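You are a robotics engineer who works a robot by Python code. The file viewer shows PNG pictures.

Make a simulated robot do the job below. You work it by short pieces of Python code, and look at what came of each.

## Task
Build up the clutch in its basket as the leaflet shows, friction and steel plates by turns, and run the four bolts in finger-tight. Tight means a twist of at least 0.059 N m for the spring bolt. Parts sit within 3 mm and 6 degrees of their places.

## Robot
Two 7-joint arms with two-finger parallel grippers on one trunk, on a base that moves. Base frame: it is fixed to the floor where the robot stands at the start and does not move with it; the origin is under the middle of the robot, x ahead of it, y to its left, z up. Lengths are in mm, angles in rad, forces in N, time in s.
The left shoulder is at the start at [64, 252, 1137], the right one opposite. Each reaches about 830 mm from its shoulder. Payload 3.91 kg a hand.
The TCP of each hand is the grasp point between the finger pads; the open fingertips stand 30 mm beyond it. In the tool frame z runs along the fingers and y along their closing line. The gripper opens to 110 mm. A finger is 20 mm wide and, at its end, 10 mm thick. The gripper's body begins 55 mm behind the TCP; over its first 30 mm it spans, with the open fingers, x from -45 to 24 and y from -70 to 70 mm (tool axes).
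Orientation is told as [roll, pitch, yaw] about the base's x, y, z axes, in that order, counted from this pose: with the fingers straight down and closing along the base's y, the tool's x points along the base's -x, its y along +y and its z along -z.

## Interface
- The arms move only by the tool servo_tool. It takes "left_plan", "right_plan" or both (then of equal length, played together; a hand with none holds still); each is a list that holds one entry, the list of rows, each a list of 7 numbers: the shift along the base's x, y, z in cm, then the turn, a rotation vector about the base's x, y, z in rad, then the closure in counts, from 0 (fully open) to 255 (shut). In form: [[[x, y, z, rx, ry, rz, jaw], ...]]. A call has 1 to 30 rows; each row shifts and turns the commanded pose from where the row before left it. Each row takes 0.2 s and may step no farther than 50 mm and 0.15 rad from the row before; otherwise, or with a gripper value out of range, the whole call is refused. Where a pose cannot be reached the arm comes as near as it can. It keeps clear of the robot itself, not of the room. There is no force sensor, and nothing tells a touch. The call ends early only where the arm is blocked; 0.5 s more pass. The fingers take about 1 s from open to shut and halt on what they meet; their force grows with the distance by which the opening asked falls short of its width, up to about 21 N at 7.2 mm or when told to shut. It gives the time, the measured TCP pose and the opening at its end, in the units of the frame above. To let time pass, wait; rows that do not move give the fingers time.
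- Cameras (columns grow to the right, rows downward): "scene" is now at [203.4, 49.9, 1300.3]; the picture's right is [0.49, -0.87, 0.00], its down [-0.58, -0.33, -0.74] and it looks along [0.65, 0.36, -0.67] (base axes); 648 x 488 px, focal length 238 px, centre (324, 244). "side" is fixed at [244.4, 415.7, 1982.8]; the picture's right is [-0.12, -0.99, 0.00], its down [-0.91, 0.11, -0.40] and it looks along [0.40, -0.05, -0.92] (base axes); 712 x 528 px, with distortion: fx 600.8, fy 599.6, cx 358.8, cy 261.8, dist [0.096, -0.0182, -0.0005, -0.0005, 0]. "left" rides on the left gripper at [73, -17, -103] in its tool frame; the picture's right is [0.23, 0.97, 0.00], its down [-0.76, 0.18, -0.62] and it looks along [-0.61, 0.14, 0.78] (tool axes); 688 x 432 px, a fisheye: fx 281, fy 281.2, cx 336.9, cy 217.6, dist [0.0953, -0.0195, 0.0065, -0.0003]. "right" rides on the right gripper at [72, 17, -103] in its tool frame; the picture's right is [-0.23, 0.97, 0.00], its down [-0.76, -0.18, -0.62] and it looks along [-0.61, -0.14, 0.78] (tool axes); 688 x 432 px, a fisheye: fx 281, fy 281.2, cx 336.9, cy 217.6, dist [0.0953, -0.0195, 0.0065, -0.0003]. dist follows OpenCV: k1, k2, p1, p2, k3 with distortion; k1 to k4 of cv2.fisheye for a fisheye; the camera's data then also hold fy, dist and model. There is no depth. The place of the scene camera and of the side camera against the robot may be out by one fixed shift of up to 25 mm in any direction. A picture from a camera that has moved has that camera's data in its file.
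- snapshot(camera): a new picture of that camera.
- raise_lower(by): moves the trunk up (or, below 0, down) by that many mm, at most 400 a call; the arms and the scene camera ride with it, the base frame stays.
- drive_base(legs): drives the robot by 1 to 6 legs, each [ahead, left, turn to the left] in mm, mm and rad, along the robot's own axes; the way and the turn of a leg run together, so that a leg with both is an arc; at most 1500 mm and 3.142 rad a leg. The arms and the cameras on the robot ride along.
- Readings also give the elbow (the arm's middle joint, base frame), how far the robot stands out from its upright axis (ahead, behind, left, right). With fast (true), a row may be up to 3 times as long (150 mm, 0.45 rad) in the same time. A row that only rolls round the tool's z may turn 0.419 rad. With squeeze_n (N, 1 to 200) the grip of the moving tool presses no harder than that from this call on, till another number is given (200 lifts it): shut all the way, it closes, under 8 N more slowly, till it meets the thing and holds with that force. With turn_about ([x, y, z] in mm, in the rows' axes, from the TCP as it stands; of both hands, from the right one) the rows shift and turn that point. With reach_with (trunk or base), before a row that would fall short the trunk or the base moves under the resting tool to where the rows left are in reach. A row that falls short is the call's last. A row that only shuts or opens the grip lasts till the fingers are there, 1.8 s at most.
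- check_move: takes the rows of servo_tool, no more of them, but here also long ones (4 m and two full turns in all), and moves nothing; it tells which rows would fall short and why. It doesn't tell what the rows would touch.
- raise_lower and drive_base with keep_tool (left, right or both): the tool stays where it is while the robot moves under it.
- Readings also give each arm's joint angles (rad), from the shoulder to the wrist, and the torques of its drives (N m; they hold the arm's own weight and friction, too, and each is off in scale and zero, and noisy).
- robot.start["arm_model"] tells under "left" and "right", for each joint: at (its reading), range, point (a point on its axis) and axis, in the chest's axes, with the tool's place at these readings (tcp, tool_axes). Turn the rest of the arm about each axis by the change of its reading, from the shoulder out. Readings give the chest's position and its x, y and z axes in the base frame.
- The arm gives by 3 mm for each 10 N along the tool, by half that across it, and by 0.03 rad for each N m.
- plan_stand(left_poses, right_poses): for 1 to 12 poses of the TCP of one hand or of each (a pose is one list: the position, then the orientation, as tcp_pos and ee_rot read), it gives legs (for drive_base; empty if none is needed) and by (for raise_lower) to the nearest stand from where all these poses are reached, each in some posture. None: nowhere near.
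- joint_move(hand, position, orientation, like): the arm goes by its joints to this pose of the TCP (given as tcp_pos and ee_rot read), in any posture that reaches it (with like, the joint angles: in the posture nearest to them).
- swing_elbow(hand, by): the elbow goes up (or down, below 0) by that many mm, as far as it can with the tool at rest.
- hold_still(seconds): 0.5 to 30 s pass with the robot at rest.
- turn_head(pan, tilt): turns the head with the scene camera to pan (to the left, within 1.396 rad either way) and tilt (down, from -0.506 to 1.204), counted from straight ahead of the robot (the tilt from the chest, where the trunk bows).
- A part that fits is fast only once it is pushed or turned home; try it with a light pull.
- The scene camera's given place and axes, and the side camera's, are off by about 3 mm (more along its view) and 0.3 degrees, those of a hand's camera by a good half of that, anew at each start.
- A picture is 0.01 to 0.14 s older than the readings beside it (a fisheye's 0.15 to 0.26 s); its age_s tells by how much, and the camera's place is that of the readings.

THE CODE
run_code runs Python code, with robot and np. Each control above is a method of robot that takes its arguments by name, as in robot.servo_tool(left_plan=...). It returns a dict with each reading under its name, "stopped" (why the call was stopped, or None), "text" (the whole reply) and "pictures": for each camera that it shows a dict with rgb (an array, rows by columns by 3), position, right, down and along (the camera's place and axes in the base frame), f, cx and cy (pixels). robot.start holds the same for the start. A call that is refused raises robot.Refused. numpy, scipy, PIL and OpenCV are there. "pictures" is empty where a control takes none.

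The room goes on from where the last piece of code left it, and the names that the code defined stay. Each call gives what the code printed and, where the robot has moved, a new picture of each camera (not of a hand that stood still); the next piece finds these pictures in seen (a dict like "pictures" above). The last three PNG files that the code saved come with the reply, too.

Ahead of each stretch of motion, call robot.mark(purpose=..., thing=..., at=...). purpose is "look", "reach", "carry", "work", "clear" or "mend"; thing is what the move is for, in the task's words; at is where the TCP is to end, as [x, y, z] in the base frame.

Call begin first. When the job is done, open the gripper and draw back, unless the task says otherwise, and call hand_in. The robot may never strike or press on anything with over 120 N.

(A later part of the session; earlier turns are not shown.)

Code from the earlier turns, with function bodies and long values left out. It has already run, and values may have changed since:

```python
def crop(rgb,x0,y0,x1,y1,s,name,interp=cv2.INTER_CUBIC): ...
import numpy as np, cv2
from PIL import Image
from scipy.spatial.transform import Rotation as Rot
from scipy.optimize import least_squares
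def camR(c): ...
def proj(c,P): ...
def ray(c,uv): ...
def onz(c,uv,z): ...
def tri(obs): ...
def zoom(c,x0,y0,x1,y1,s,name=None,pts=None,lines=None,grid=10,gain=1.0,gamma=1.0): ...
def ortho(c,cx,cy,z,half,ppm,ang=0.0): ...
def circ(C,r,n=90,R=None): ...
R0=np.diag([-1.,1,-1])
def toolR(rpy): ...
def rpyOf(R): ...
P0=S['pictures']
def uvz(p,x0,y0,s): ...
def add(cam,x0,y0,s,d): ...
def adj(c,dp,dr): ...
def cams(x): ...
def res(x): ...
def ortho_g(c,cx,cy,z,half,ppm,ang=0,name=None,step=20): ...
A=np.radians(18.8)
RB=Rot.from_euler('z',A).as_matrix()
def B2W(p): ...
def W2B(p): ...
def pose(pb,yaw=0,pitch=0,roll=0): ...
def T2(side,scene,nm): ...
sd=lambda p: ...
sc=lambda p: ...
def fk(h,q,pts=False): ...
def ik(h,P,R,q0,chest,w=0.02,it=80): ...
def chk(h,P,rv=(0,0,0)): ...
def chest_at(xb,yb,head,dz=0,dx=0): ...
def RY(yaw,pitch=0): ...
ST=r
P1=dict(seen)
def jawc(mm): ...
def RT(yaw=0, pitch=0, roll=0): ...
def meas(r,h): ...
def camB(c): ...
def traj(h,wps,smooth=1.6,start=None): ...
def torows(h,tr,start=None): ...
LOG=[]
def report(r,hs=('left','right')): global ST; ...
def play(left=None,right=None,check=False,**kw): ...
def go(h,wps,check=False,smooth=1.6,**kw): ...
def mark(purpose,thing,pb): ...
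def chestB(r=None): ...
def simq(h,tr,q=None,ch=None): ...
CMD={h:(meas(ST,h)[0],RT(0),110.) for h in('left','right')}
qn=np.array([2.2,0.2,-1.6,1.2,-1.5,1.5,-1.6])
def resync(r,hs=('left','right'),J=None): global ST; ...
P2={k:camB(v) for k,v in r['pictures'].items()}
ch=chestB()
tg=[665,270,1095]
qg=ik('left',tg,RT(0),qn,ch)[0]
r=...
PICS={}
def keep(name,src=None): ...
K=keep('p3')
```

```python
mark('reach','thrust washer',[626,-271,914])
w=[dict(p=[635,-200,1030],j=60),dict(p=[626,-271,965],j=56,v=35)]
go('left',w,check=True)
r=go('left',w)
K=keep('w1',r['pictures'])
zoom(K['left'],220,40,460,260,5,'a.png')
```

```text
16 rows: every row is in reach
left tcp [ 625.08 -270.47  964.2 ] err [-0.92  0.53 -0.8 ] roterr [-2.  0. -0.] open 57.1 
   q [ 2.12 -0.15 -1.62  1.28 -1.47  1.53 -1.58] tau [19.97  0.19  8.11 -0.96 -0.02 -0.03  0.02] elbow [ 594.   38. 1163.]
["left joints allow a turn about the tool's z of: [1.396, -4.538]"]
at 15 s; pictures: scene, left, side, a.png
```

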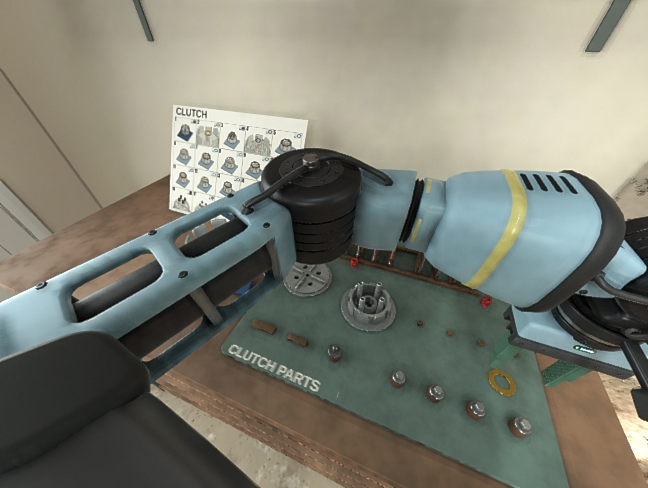

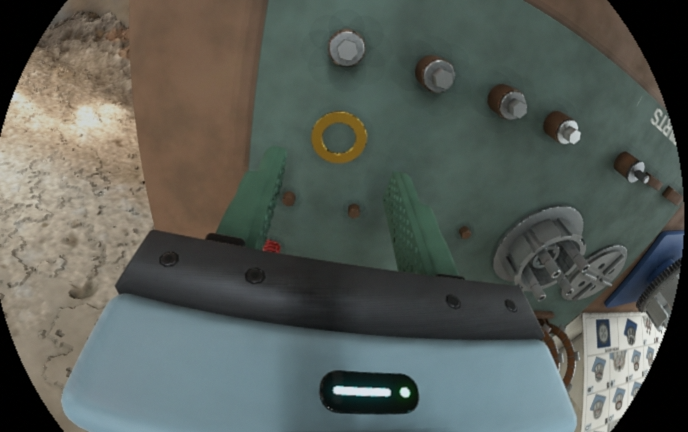

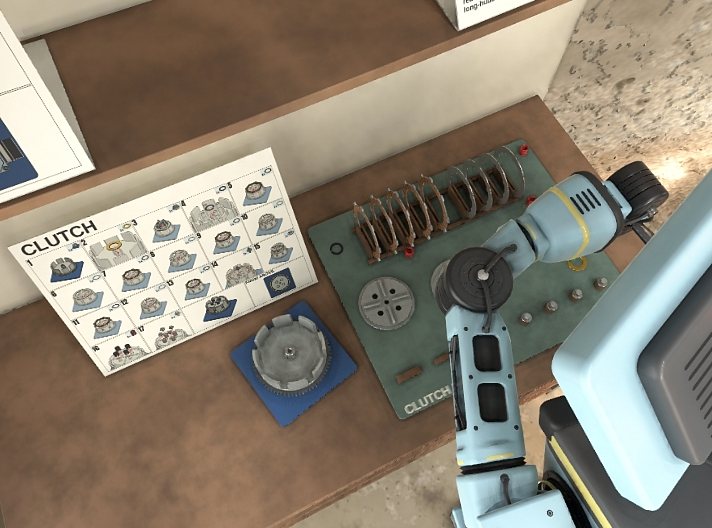

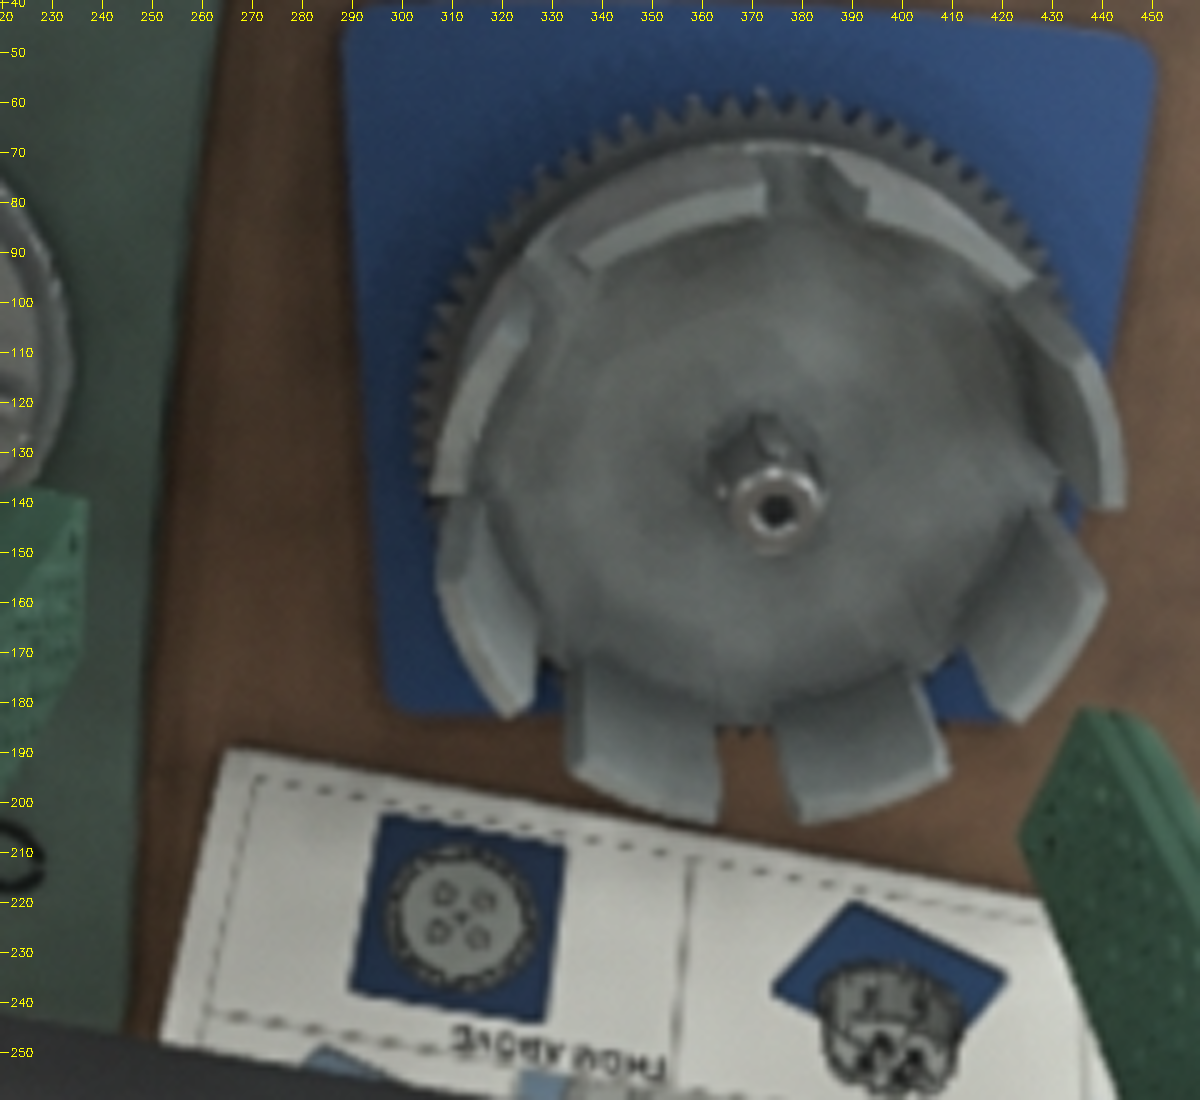

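```python
fitlib=r'''
from scipy.ndimage import map_coordinates, gaussian_filter
def snap(name,cams=('left',)):
    d=PICS.setdefault(name,{})
    for c in cams:
        r=robot.snapshot(camera=c);d[c]=camB(r['pictures'][c])
    d['cmd']={h:(CMD[h][0].copy(),CMD[h][1].copy(),CMD[h][2]) for h in CMD};d['meas']={h:meas(ST,h) for h in CMD};d['open']={h:ST[h+'_opening'] for h in CMD}
    return d
def chan(c,kind):
    key='_'+str(kind)
    if key not in c:
        a=c['rgb'].astype(np.float32);R,G,B=a[...,0],a[...,1],a[...,2]
        x={'rgb':a,'gray':a.mean(2)[...,None],'RB':(R-B)[...,None],'RG':(R-G)[...,None]}[kind]
        c[key]=gaussian_filter(x,(0.5,0.5,0))
    return c[key]
def edges(c,uv,nrm,s=3,kind='rgb',pol=0,thr=3):
    im=chan(c,kind);t=np.arange(-s-.5,s+.51,.25)
    q=uv[:,None,:]+t[None,:,None]*nrm[:,None,:]
    pr=np.stack([map_coordinates(im[...,k],[q[...,1],q[...,0]],order=3,mode='nearest') for k in range(im.shape[2])],-1)
    g=(pr[:,4:]-pr[:,:-4]);tt=t[2:-2]
    m=np.linalg.norm(g,axis=2)/np.sqrt(im.shape[2]) if pol==0 else pol*g.mean(2)
    i=np.argmax(m*np.exp(-0.5*(tt/(1.2*s))**2),1);n=np.arange(len(i))
    for _ in range(3):
        i=np.clip(i,1,len(tt)-2);i=i+np.where(m[n,i+1]>m[n,i],1,np.where(m[n,i-1]>m[n,i],-1,0))
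    ok=(i>0)&(i<len(tt)-1);i=np.clip(i,1,len(tt)-2)
    a,b,d=m[n,i-1],m[n,i],m[n,i+1];off=tt[i]+.25*np.clip(.5*(a-d)/np.minimum(a-2*b+d,-1e-6),-1,1)
    H,W=im.shape[:2]
    ok&=(b>thr)&(uv[:,0]>2)&(uv[:,0]<W-3)&(uv[:,1]>2)&(uv[:,1]<H-3)
    return uv+off[:,None]*nrm,ok
def arc(C,r,a0=0,a1=360,n=None,R=None):
    n=n or max(4,int(abs(a1-a0)/5));t=np.radians(np.linspace(a0,a1,n));p=np.stack([r*np.cos(t),r*np.sin(t),0*t],1)
    if R is not None:p=p@np.asarray(R).T
    return np.asarray(C,float)+p
def seg(a,b,n=6): return np.linspace(np.asarray(a,float),np.asarray(b,float),n)
def fit(model,p0,free,prior=None,ss=(4,2.5,1.5),verbose=True):
    """model(p)-> list of (cam,curve,opts)"""
    p=dict(p0);prior=prior or {}
    for s in ss:
        E=[]
        for c,cv,o in model(p):
            uv=proj(c,cv);tg=np.gradient(uv,axis=0);tg/=np.linalg.norm(tg,axis=1,keepdims=True)+1e-9;nr=np.stack([-tg[:,1],tg[:,0]],1)
            e,ok=edges(c,uv,nr,min(s,o.get('s',9)),o.get('kind','rgb'),o.get('pol',0),o.get('thr',3))
            if 'mask' in o: ok&=o['mask'](uv)
            E.append((e,nr,ok))
        def res(x):
            q=dict(p);q.update(zip(free,x))
            r=[np.sum((proj(c,cv)-e)*nr,1)[ok]*o.get('w',1)/0.3 for (c,cv,o),(e,nr,ok) in zip(model(q),E)]
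            return np.concatenate(r)
        def full(x):
            r=res(x);r=np.sign(r)*np.sqrt(2*np.log1p(r*r/2))
            return np.r_[r,[(x[i]-p0[k])/prior[k] for i,k in enumerate(free) if k in prior]]
        o=least_squares(full,[p[k] for k in free],diff_step=None,x_scale='jac');p.update(zip(free,o.x))
    rr=res(o.x)*.3
    try:sd=np.sqrt(np.diag(np.linalg.inv(o.jac.T@o.jac)))
    except Exception:sd=np.zeros(len(free))
    if verbose:print('n',len(rr),'med|r| %.2f'%np.median(np.abs(rr)),' '.join('%s=%.2f(%.2f)'%(k,p[k],s) for k,s in zip(free,sd)))
    return p
def show(model,p,c,name=None,pad=12,size=900,gain=1.0,gamma=1.0):
    L=[proj(cc,cv) for cc,cv,o in model(p) if cc['rgb'] is c['rgb']];a=np.vstack(L);x0,y0=a.min(0)-pad;x1,y1=a.max(0)+pad
    H,W=c['rgb'].shape[:2];x0=max(x0,0);y0=max(y0,0);x1=min(x1,W);y1=min(y1,H)
    s=max(2,int(size/max(x1-x0,y1-y0)))
    return zoom(c,x0,y0,x1,y1,s,name,lines=L,gain=gain,gamma=gamma,grid=10 if s>4 else 20)
def tile(ims,name,cols=3):
    rows=[]
    for i in range(0,len(ims),cols):
        r=ims[i:i+cols];h=max(a.shape[0] for a in r);rows.append(np.hstack([np.pad(a,((0,h-a.shape[0]),(0,4),(0,0))) for a in r]))
    w=max(a.shape[1] for a in rows);Image.fromarray(np.vstack([np.pad(a,((0,4),(0,w-a.shape[1]),(0,0))) for a in rows])).save(name)
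'''
open('fitlib.py','w').write(fitlib);exec(fitlib)
K=keep('w1');K['meas']={h:meas(ST,h) for h in CMD}
tile([zoom(PICS['p3']['left'],190,125,250,185,10,gain=1.3),zoom(PICS['p3']['left'],410,170,470,230,10,gain=1.3),zoom(K['left'],245,130,305,190,10,gain=1.3),zoom(K['left'],372,160,432,220,10,gain=1.3)],'a.png',2)
zoom(K['left'],300,20,470,175,7,'b.png')
```

```text
at 15 s; pictures: a.png, b.png
```

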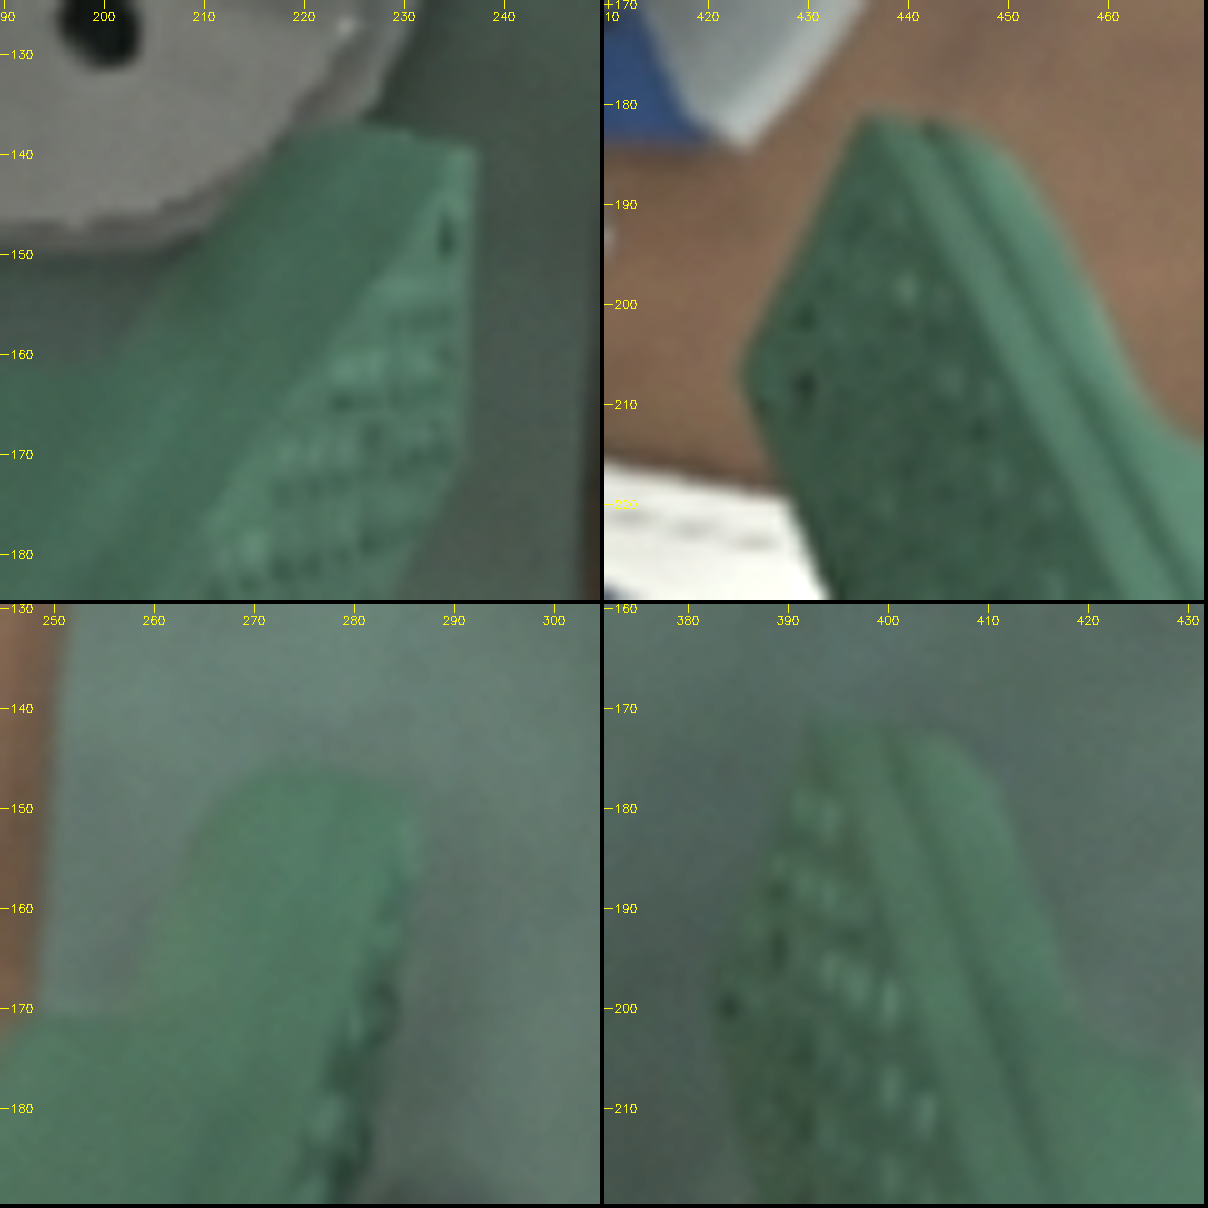

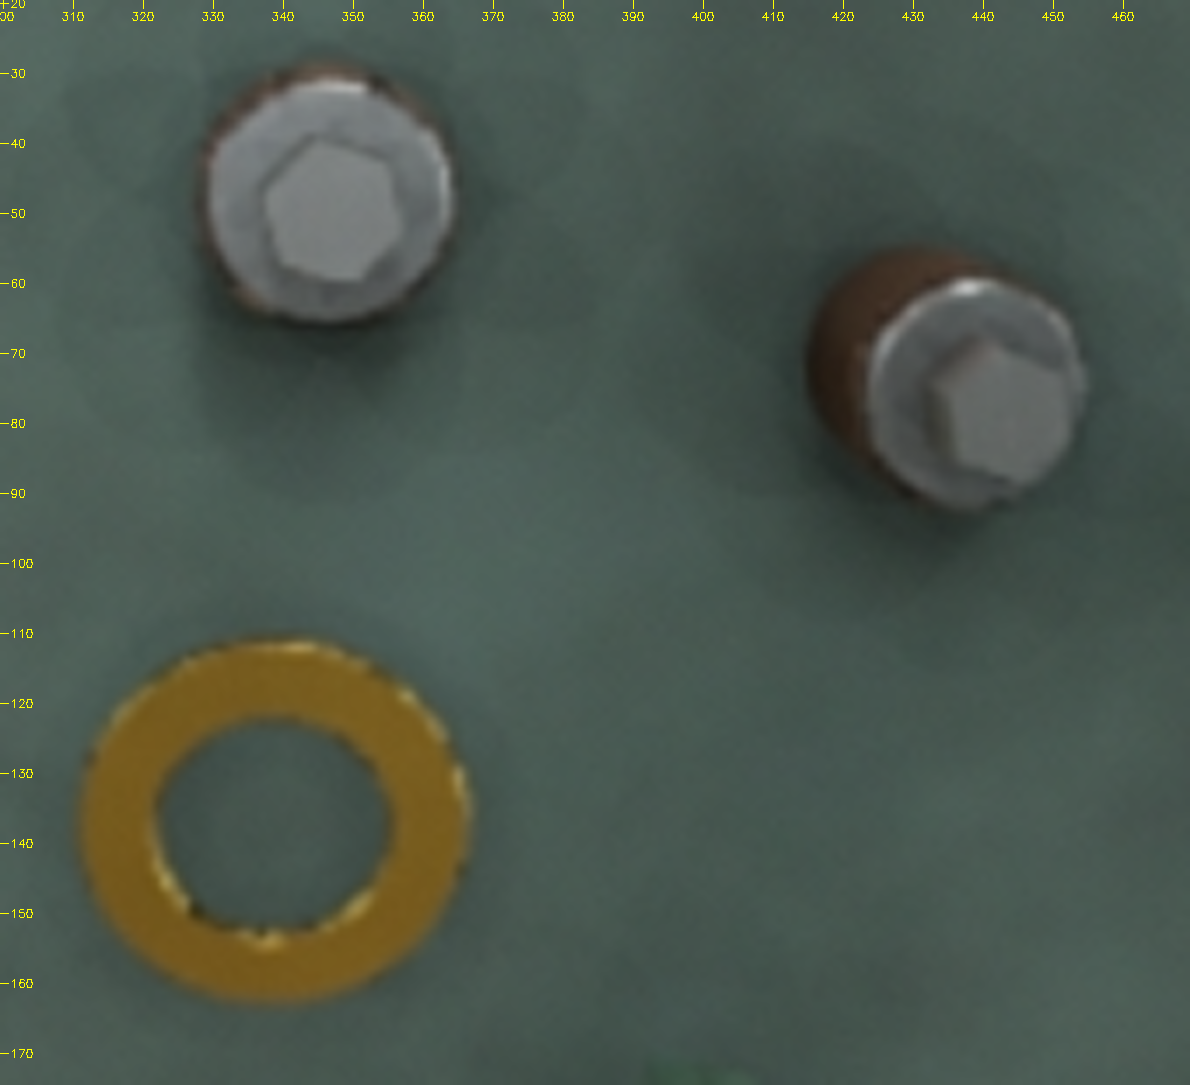

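```python
def mountcam(h,pos,dr=(0,0,0)):
    c=dict(PICS['p0'][h]);M={'left':np.array([[0.2293,0.9734,0.0010],[-0.7612,0.1803,-0.623],[-0.6068,0.1415,0.7822]]),'right':np.array([[-0.2287,0.9735,0.0],[-0.7622,-0.179,-0.622],[-0.6056,-0.1422,0.783]])}[h]
    U,_,V=np.linalg.svd(M);M=U@V@Rot.from_rotvec(dr).as_matrix().T
    c['position']=np.array(pos,float);c['right'],c['down'],c['along']=M;return c
fo=[((10,-54.95,30),(237.3,139.3)),((-10,-54.95,30),(236.3,170.5)),((10,54.95,30),(435.3,181.0)),((-10,54.95,30),(422.8,207.3)),((10,28.55,30),(392,170.5)),((10,-28.55,30),(287.3,148.3))]
print(proj(mountcam('left',[73,-17,-103]),[f[0] for f in fo])-[f[1] for f in fo])
o=least_squares(lambda x:(proj(mountcam('left',x[:3]),[np.array(f[0])*[x[3],1,1] for f in fo])-[f[1] for f in fo]).ravel(),[73,-17,-103,1]);print(o.x,o.fun)
def mW(cs):
    return lambda p:[(c,arc([p['x'],p['y'],p['z']],p[r]),dict(kind='RB',thr=5)) for c in cs for r in('ro','ri')]
pw=fit(mW([K['left']]),dict(x=626,y=-271,z=885.,ro=19.5,ri=11.5),['x','y','ro','ri'])
cs=[K['left'],PICS['p1']['right'],PICS['p0']['right'],PICS['p1']['left']]
for c in cs+[PICS['p3']['scene'],PICS['p1']['scene'],PICS['p0']['side']]:
    if not c.get('model')=='fisheye':c=adj(c,W2B([0,7,0]),[0,0,0])
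    q=fit(mW([c]),pw,['x','y'],ss=(3,2,1.5));print(c['position'])
pw=fit(mW(cs),pw,['x','y','z','ro','ri'],ss=(2,1.5))
print(K['left']['position'],RT(0).T@(K['left']['position']-K['cmd']['left'][0]),RT(0).T@(PICS['p3']['left']['position']-PICS['p3']['cmd']['left'][0]))
```

```text
[[-0.15 -3.08]
 [-0.55 -1.02]
 [ 0.82 -2.47]
 [-0.48 -0.93]
 [ 0.76 -2.54]
 [-0.17 -2.93]]
[  74.06  -17.28 -102.92    0.94] [ 0.17 -0.1  -0.14 -0.08  0.13  0.07 -0.38 -0.1   0.28  0.18 -0.1   0.02]
n 144 med|r| 0.13 x=626.34(0.03) y=-269.37(0.03) ro=19.19(0.03) ri=11.46(0.03)
n 144 med|r| 0.13 x=626.34(0.03) y=-269.37(0.03)
[ 553.   -287.34 1067.9 ]
n 144 med|r| 0.08 x=626.50(0.06) y=-270.27(0.06)
[ 546.11  -78.27 1309.9 ]
n 144 med|r| 0.21 x=627.01(0.10) y=-270.33(0.09)
[ 337.12 -122.16 1311.5 ]
n 75 med|r| 0.36 x=623.94(0.17) y=-269.05(0.20)
[ 425.16  210.62 1334.1 ]
n 144 med|r| 0.12 x=624.48(0.06) y=-266.65(0.06)
[ 396.03  -53.06 1300.1 ]
n 144 med|r| 0.15 x=623.98(0.06) y=-265.89(0.05)
[ 392.13  -14.86 1300.2 ]
n 73 med|r| 0.39 x=620.89(0.14) y=-271.69(0.17)
[ 367.58  321.39 1982.8 ]
n 514 med|r| 0.20 x=625.86(0.04) y=-269.55(0.03) z=886.36(0.10) ro=19.08(0.03) ri=11.32(0.03)
[ 553.   -287.34 1067.9 ] [  73.    -16.34 -102.9 ] [  72.41  -17.5  -103.6 ]
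at 15 s; pictures: none, as the robot has not moved
```

```python
MOUNT={'left':np.array([74.06,-17.28,-102.92]),'right':np.array([72.,17.3,-103.5])}
GIVEN={'left':np.array([72.95,-16.7,-103.0]),'right':np.array([72.2,17.5,-104.])}
MROT={'left':np.zeros(3),'right':np.zeros(3)}
def toolest(K,h):
    c=K[h];M=camR(mountcam(h,[0,0,0]));U,_,V=np.linalg.svd(camR(c).T@M);Rc=U@V
    Pc=c['position']-Rc@GIVEN[h]
    if 'meas' in K:
        p,R=K['meas'][h];return (Pc+p)/2,Rot.from_matrix(np.array([Rc,R])).mean().as_matrix()
    return Pc,Rc
def camfrom(c,h,P,R):
    m=mountcam(h,MOUNT[h],MROT[h]);c=dict(c);c['position']=P+R@m['position']
    for k in('right','down','along'):c[k]=R@m[k]
    return c
def hc(name,h='left',wcmd=0.0):
    K=PICS[name];P,R=toolest(K,h)
    if wcmd:P=(1-wcmd)*P+wcmd*K['cmd'][h][0]
    for kind in('rgb','gray','RB','RG'):chan(K[h],kind)
    c=camfrom(K[h],h,P,R);c['tcp']=P;c['toolR']=R;return c
r=go('left',[dict(p=[625.8,-269.6,920],j=50,v=20)])
K=snap('w2')
c1,c2=hc('w1'),hc('w2');print(c1['tcp'],c2['tcp'])
pw=fit(mW([c2]),dict(x=625.4,y=-269.4,z=885.5,ro=19.2,ri=11.4),['x','y','ro','ri'])
pw=fit(mW([c1,c2]),pw,['x','y','z','ro','ri'])
show(mW([c2]),pw,c2,'a.png',pad=35)
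```

```text
left tcp [ 625.53 -270.1   919.6 ] err [-0.27 -0.5  -0.4 ] roterr [-2. -1. -0.] open 50.7 
   q [ 2.05 -0.15 -1.68  1.28 -1.53  1.47 -1.58] tau [19.55 -0.4   7.76 -0.46  0.    0.04 -0.03] elbow [ 594.   36. 1138.]
["left joints allow a turn about the tool's z of: [1.396, -4.538]"]
[ 625.55 -270.65  964.56] [ 625.95 -269.61  920.05]
n 144 med|r| 0.15 x=625.44(0.02) y=-266.75(0.02) ro=19.23(0.02) ri=11.51(0.02)
n 177 med|r| 0.18 x=619.43(0.24) y=-268.38(0.07) z=896.70(0.47) ro=17.66(0.07) ri=10.56(0.04)
at 16 s; pictures: scene, left, side, a.png
```

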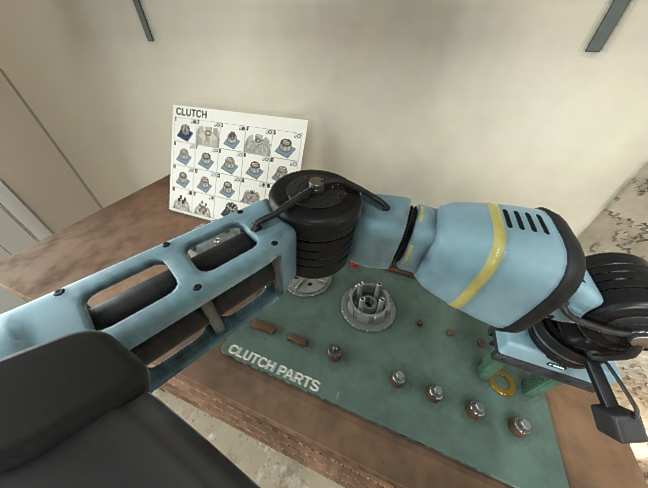

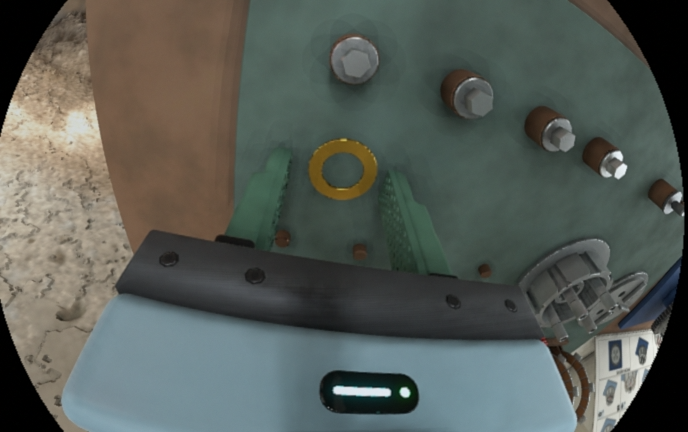

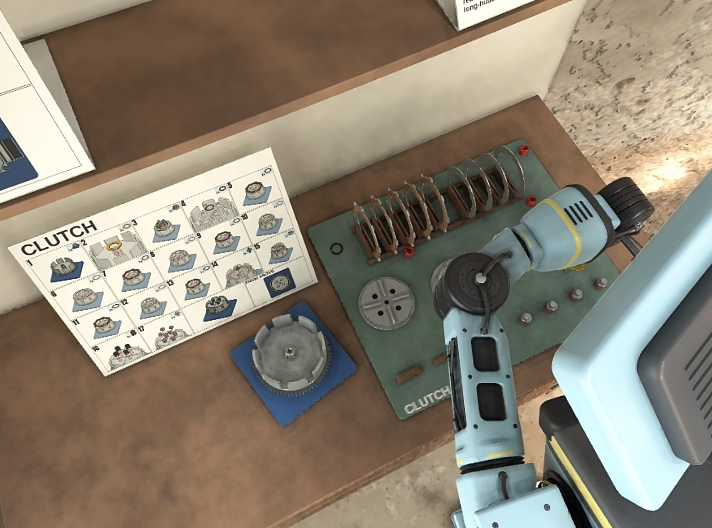

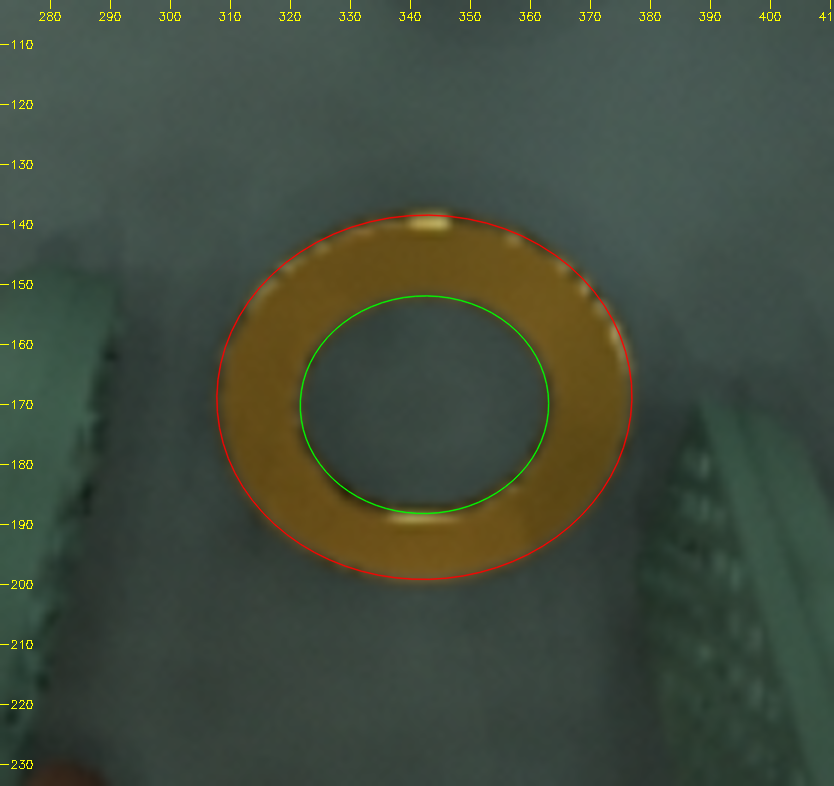

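```python
K=keep('w2b');K['meas']=PICS['w2']['meas']
c3=hc('w2b')
print(np.abs(c3['rgb'].astype(int)-c2['rgb']).mean(),PICS['w2']['left']['position'],K['left']['position'],PICS['w2']['left']['age_s'],K['left']['age_s'],PICS['w1']['left']['age_s'])
pw=fit(mW([c3]),dict(x=625.4,y=-267,z=885.5,ro=19.2,ri=11.4),['x','y','ro','ri'])
a=ortho_g(c1,640,-220,884,130,2.5);b=ortho_g(c3,640,-220,884,130,2.5)
tile([a,b],'a.png')
for n in('w1','w2'):
    K=PICS[n];Kc={k:v for k,v in K.items() if k!='meas'};P,R=toolest(Kc,'left');print(n,P,Rot.from_matrix(R@R0.T).as_rotvec()*1000,K['meas']['left'][0],Rot.from_matrix(K['meas']['left'][1]@R0.T).as_rotvec()*1000,K['cmd']['left'][0])
for l in LOG[-2:]:
    p,R=fk('left',l[6]);ch=chestB();print(ch[1]@p+ch[0],Rot.from_matrix(ch[1]@R@R0.T).as_rotvec()*1000)
print(ST['text'])
```

```text
6.0938655164369795 [ 553.2  -285.51 1023.4 ] [ 553.2  -285.51 1023.4 ] 0.243 0.243 0.254
n 144 med|r| 0.16 x=625.45(0.02) y=-266.74(0.02) ro=19.23(0.02) ri=11.51(0.02)
w1 [ 626.02 -270.83  964.92] [-0.09 -0.27 -2.49] [ 625.08 -270.47  964.2 ] [-2.    0.   -0.12] [ 626. -271.  965.]
w2 [ 626.36 -269.12  920.5 ] [-0.6  -1.47 -3.39] [ 625.53 -270.1   919.6 ] [-2.   -1.   -0.12] [ 625.8 -269.6  920. ]
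[ 625.5  -270.51  964.44] [-0.96 -0.48 -1.1 ]
[ 625.59 -270.29  920.68] [-2.33 -2.47 -1.24]
clock: 15.7
left_tcp_pos: [679.2, -54.1, 919.6]
left_ee_rot: [-0.002, -0.001, 0.328]
left_opening: 50.7
left_joint angles: [2.053, -0.152, -1.676, 1.279, -1.527, 1.47, -1.576]
left_joint torques: [19.55, -0.4, 7.76, -0.46, 0.0, 0.04, -0.03]
left_elbow: [550.3, 225.5, 1138.0]
right_tcp_pos: [746.5, -306.2, 1121.3]
right_ee_rot: [0.001, -0.002, 0.029]
right_opening: 109.9
right_joint angles: [2.475, 1.093, -1.627, 1.688, -1.326, 1.873, -2.356]
right_joint torques: [17.72, -6.11, 12.8, -1.81, 0.19, -0.07, -0.01]
right_elbow: [526.2, -499.3, 1210.3]
left joints allow a turn about the tool's z of: [1.396, -4.538]
trunk travel left (down, up): [-400.0, 114.0]
robot x, y, heading: [203.6, -15.2, 0.189]
stands out: [531.0, 291.0, 315.0, 601.0]
chest position: [246.9, -8.2, 1146.4]
chest axes: [[0.8773, 0.1683, -0.4494], [-0.1884, 0.9821, 0.0], [0.4413, 0.0847, 0.8933]]
head pan, tilt: [0.51, 0.731]
at 16 s; pictures: a.png
```

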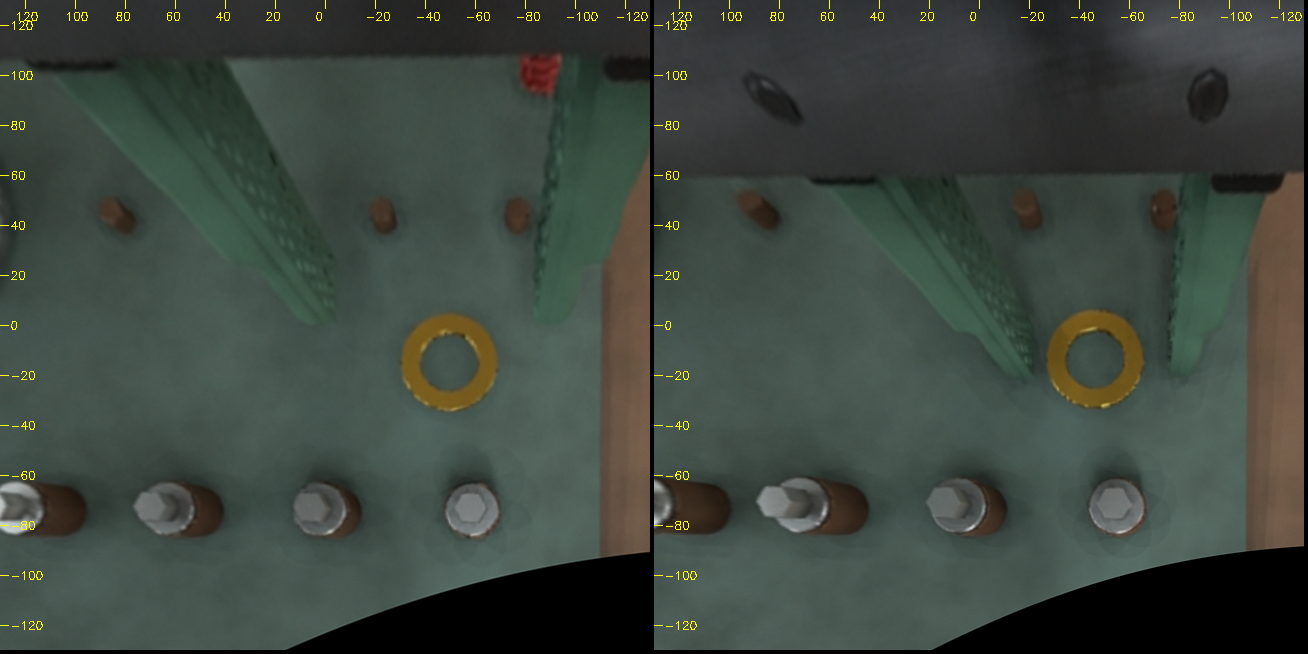

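```python
def robotmask(c,op):
    m=np.full(c['rgb'].shape[:2],255,np.uint8)
    cv2.fillPoly(m,[np.array([[148,222],[545,275],[555,335],[585,431],[50,431],[55,370],[108,285]])],0)
    mc=mountcam('left',MOUNT['left'])
    for s in(-1,1):
        P=[[x,s*(op/2+y),z] for x in(-14,14) for y in(-3,26) for z in(34,-60)]
        cv2.fillConvexPoly(m,cv2.convexHull(proj(mc,P).astype(np.int32)),0)
    yy,xx=np.mgrid[:432,:688];m[np.hypot(xx-337,yy-217.6)>335]=0
    return m
sift=cv2.SIFT_create(contrastThreshold=0.008)
def feats(c,m):
    g=cv2.createCLAHE(2.0,(6,6)).apply(cv2.cvtColor(np.ascontiguousarray(c['rgb']),cv2.COLOR_RGB2GRAY));return sift.detectAndCompute(g,m)
k1,d1=feats(c1,robotmask(c1,57));k2,d2=feats(c3,robotmask(c3,51))
ms=[m for m,n in cv2.BFMatcher().knnMatch(d1,d2,k=2) if m.distance<.75*n.distance]
u1=np.array([k1[m.queryIdx].pt for m in ms])-0.25;u2=np.array([k2[m.trainIdx].pt for m in ms])-.25
ok=np.linalg.norm(u1-u2,axis=1)<70;u1,u2=u1[ok],u2[ok];print(len(u1))
r1=ray(c1,u1)
def resid(x):
    c=adj(c3,x[:3],x[3:]/1000);r2=ray(c,u2);t=c['position']-c1['position'];n=np.cross(t,r1);n/=np.linalg.norm(n,axis=1,keepdims=True)
    return np.r_[np.sum(n*r2,1)*281/0.3,x[2]/0.1]
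o=least_squares(resid,np.zeros(6),loss='cauchy');print(o.x,np.median(np.abs(o.fun))*.3,np.sqrt(np.diag(np.linalg.inv(o.jac.T@o.jac))))
im=c1['rgb'].copy()
for a,b,e in zip(u1,u2,o.fun):
    if abs(e)<3:cv2.line(im,tuple(a.astype(int)),tuple(b.astype(int)),(255,255,0),1)
Image.fromarray(im).save('a.png')
```

```text
368
[-0.43 -3.89  0.    0.76  3.13  1.15] 0.18595300230537448 [0.14 0.21 0.1  1.45 1.01 0.19]
at 16 s; pictures: a.png
```

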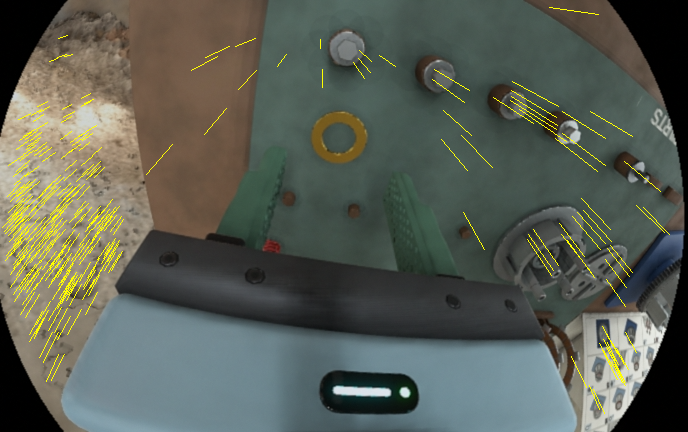

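```python
c3a=adj(c3,o.x[:3],o.x[3:]/1000)
X=np.array([tri([(c1,a),(c3a,b)])[0] for a,b in zip(u1,u2)])
sel=(u1[:,0]<130)&(np.abs(o.fun[:-1])<2)
print(X[sel][::15].round(), (u2-u1)[sel][::15])
sel=(u1[:,0]>130)&(np.abs(o.fun[:-1])<2)
print(np.c_[u1[sel],X[sel]].round())
```

```text
[[  918.  -865.   770.]
 [  932.  -768.   848.]
 [  879.  -896.   687.]
 [  951.  -746.   858.]
 [  912.  -894.   669.]
 [  848. -1071.   465.]
 [  963.  -677.   899.]
 [  932.  -782.   738.]
 [  956.  -653.   888.]
 [  745. -1284.   142.]
 [  858. -1066.   351.]
 [  961.  -658.   836.]
 [  952.  -739.   698.]
 [  959.  -701.   728.]
 [  952.  -705.   696.]
 [  953.  -694.   686.]
 [  972.  -630.   736.]] [[-14.17  14.96]
 [-14.54  19.24]
 [-14.02  11.86]
 [-14.2   19.79]
 [-12.96  11.85]
 [-10.84   6.94]
 [-13.72  22.79]
 [-13.24  15.15]
 [-13.74  22.99]
 [ -8.32   2.6 ]
 [ -9.6    5.3 ]
 [-13.23  20.56]
 [-12.17  14.32]
 [-11.81  16.05]
 [-11.72  14.77]
 [-11.53  14.52]
 [-11.11  17.06]]
[[ 172.  145.  659. -397.  875.]
 [ 218.   57.  587. -360.  878.]
 [ 226.  109.  621. -350.  881.]
 [ 256.   38.  570. -332.  892.]
 [ 257.   71.  589. -328.  894.]
 [ 287.   54.  578. -315.  876.]
 [ 320.   39.  563. -295.  899.]
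 [ 322.   69.  580. -290.  896.]
 [ 353.   62.  571. -274.  899.]
 [ 358.   58.  569. -271.  895.]
 [ 432.   79.  568. -227.  900.]
 [ 435.   70.  563. -228.  900.]
 [ 462.  136.  600. -185.  885.]
 [ 463.  212.  664. -149.  882.]
 [ 493.   98.  566. -179.  891.]
 [ 511.  101.  563. -174.  903.]
 [ 512.   97.  560. -174.  902.]
 [ 512.   82.  552. -175.  898.]
 [ 519.  109.  565. -170.  911.]
 [ 528.  240.  670.  -73.  895.]
 [ 528.  234.  663.  -78.  895.]
 [ 528.  234.  663.  -78.  895.]
 [ 549.    7.  493. -157.  877.]
 [ 555.  139.  574. -122.  902.]
 [ 560.  223.  649.  -36.  885.]
 [ 562.  235.  645.  -59.  912.]
 [ 562.  111.  554. -119.  891.]
 [ 563.  133.  568. -119.  902.]
 [ 567.  241.  650.  -47.  912.]
 [ 572.  356.  786.   79.  963.]
 [ 573.  217.  634.  -35.  892.]
 [ 578.  212.  632.  -21.  884.]
 [ 581.  198.  616.  -32.  886.]
 [ 583.  211.  628.  -15.  884.]
 [ 589.  385.  865.  215.  985.]
 [ 594.  390.  866.  224.  994.]
 [ 600.  344.  829.  249.  927.]
 [ 602.  349.  835.  258.  935.]
 [ 603.  327.  813.  260.  901.]
 [ 603.  339.  826.  264.  920.]
 [ 605.  259.  674.   80.  893.]
 [ 606.  356.  833.  254.  951.]
 [ 606.  332.  818.  270.  911.]
 [ 607.  347.  833.  273.  934.]
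 [ 607.  280.  705.  122.  896.]
 [ 607.  343.  828.  275.  927.]
 [ 611.  245.  657.   79.  886.]
 [ 611.  356.  839.  286.  949.]
 [ 612.  361.  847.  293.  957.]
 [ 613.  344.  829.  296.  930.]
 [ 614.  361.  849.  307.  956.]
 [ 615.  364.  850.  304.  963.]
 [ 617.  348.  834.  312.  938.]
 [ 624.  162.  565.  -21.  895.]
 [ 625.  333.  817.  344.  916.]
 [ 637.  206.  599.   67.  886.]
 [ 643.  207.  597.   78.  888.]]
at 16 s; pictures: none, as the robot has not moved
```

```python
r=robot.hold_still(seconds=0.5);report(r,['left'])
K=snap('w3');c4=hc('w3');print(c4['tcp'],K['left']['age_s'])
pw=fit(mW([c4]),dict(x=625.4,y=-267,z=885.5,ro=19.2,ri=11.4),['x','y','ro','ri'])
c4b=camfrom(c4,'left',c3['tcp'],c3['toolR'])
pw=fit(mW([c4b]),dict(x=625.4,y=-267,z=885.5,ro=19.2,ri=11.4),['x','y','ro','ri'])
```

```text
left tcp [ 625.37 -270.25  919.7 ] err [-0.43 -0.65 -0.3 ] roterr [-2.  0. -0.] open 50.7 
   q [ 2.05 -0.15 -1.68  1.28 -1.53  1.47 -1.58] tau [19.97 -0.47  7.77 -0.27  0.08  0.11 -0.03] elbow [ 594.   36. 1138.]
[ 625.8  -269.74  920.14] 0.251
n 144 med|r| 0.14 x=626.30(0.02) y=-266.43(0.02) ro=19.54(0.02) ri=11.68(0.02)
n 144 med|r| 0.14 x=626.42(0.02) y=-266.31(0.02) ro=19.53(0.02) ri=11.68(0.02)
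at 16 s; pictures: scene, side
```

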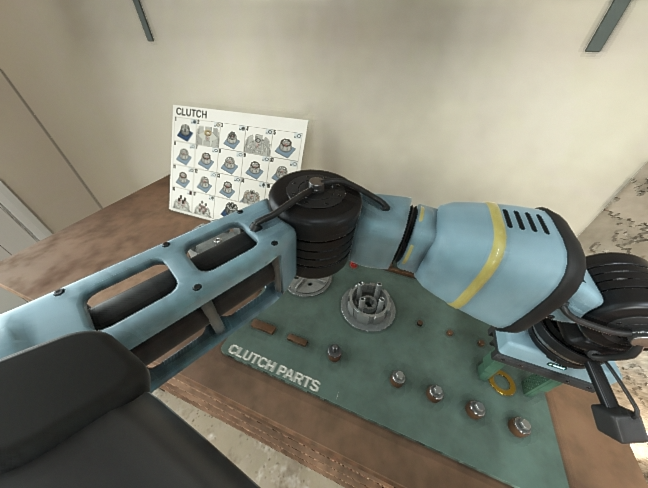

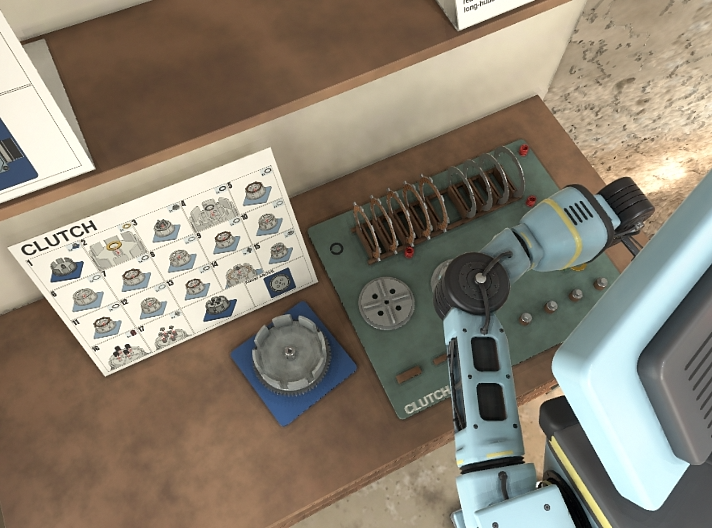

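```python
def go(h,wps,check=False,smooth=1.6,rest=2,**kw):
    t=traj(h,wps,smooth);return play(**{h:t+[t[-1]]*rest},check=check,**kw)
r=go('left',[dict(p=[626.3,-266.6,914],j=46,v=5)])
K=snap('w4');c5=hc('w4');print(c5['tcp'])
pw=fit(mW([c5]),dict(x=626.3,y=-266.4,z=885.5,ro=19.54,ri=11.68),['x','y','z'])
show(mW([c5]),pw,c5,'a.png',pad=35,gain=1.4)
```

```text
left tcp [ 624.59 -269.14  919.4 ] err [-1.71 -2.54  5.4 ] roterr [-3. -2. -1.] open 46.0 
   q [ 2.05 -0.15 -1.68  1.28 -1.53  1.47 -1.58] tau [15.4   1.05  4.08 -0.81 -0.12  0.88 -0.05] elbow [ 594.   37. 1140.]
["left joints allow a turn about the tool's z of: [1.396, -4.538]"]
[ 625.32 -268.36  919.67]
n 144 med|r| 0.13 x=626.26(0.08) y=-266.21(0.03) z=885.36(0.15)
at 17 s; pictures: scene, left, side, a.png
```

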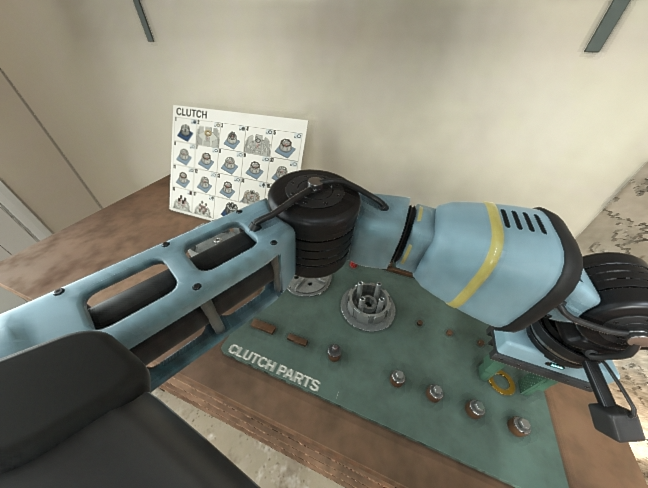

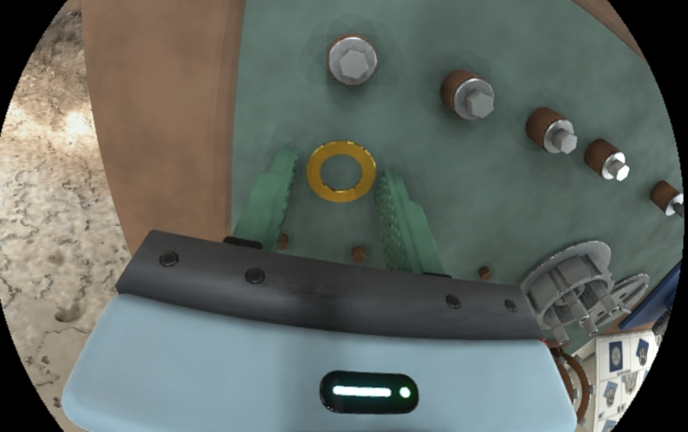

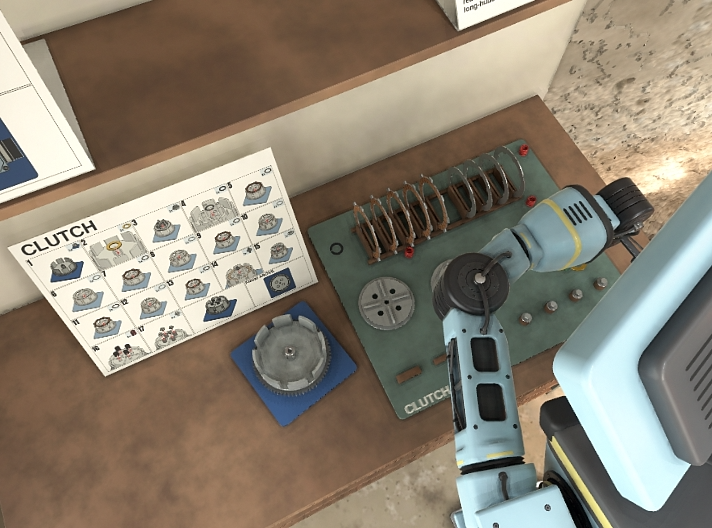

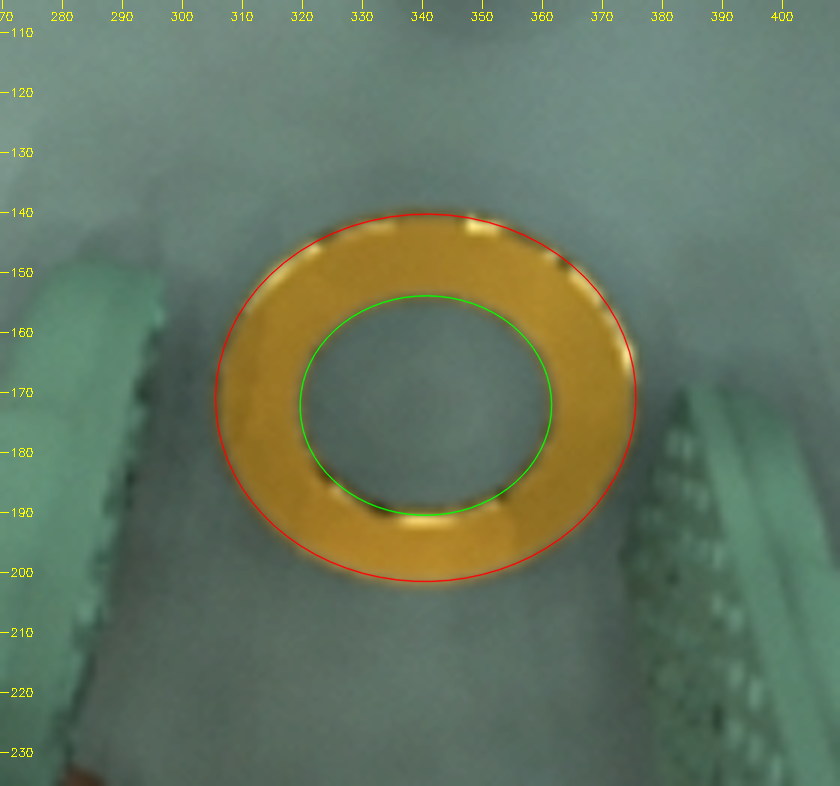

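```python
ZM=889.6
pw=fit(mW([c5]),dict(x=623.5,y=-266.9,z=ZM+1,ro=18.8,ri=11.2),['x','y','ro','ri'])
def grip(h,j,n=1,**kw):
    P,R,J=CMD[h];return play(**{h:[(P,R,j)]*n},**kw)
t=traj('left',[dict(p=[pw['x']+.2,pw['y'],919.8],t=1),dict(p=[pw['x']+.2,pw['y'],918.6],j=43,t=1)],1.0)
r=play(left=t+[(t[-1][0],t[-1][1],0.)]*4)
K=snap('w5');c=hc('w5');print(c['tcp'])
q=fit(mW([c]),pw,['x','y','z'])
show(mW([c]),q,c,'a.png',pad=35,gain=1.4)
```

```text
n 144 med|r| 0.13 x=623.38(0.02) y=-266.94(0.02) ro=18.80(0.02) ri=11.22(0.02)
left tcp [ 623.5  -266.76  920.3 ] err [-0.09  0.17  1.7 ] roterr [-2. -3. -1.] open 36.3 
   q [ 2.05 -0.14 -1.68  1.3  -1.53  1.47 -1.57] tau [18.06 -0.82  7.28 -0.24  0.06  0.05 -0.07] elbow [ 595.   39. 1136.]
["left joints allow a turn about the tool's z of: [1.396, -4.538]"]
[ 623.05 -266.89  920.4 ]
n 142 med|r| 0.12 x=622.17(0.08) y=-266.98(0.03) z=891.82(0.14)
at 19 s; pictures: scene, left, side, a.png
```

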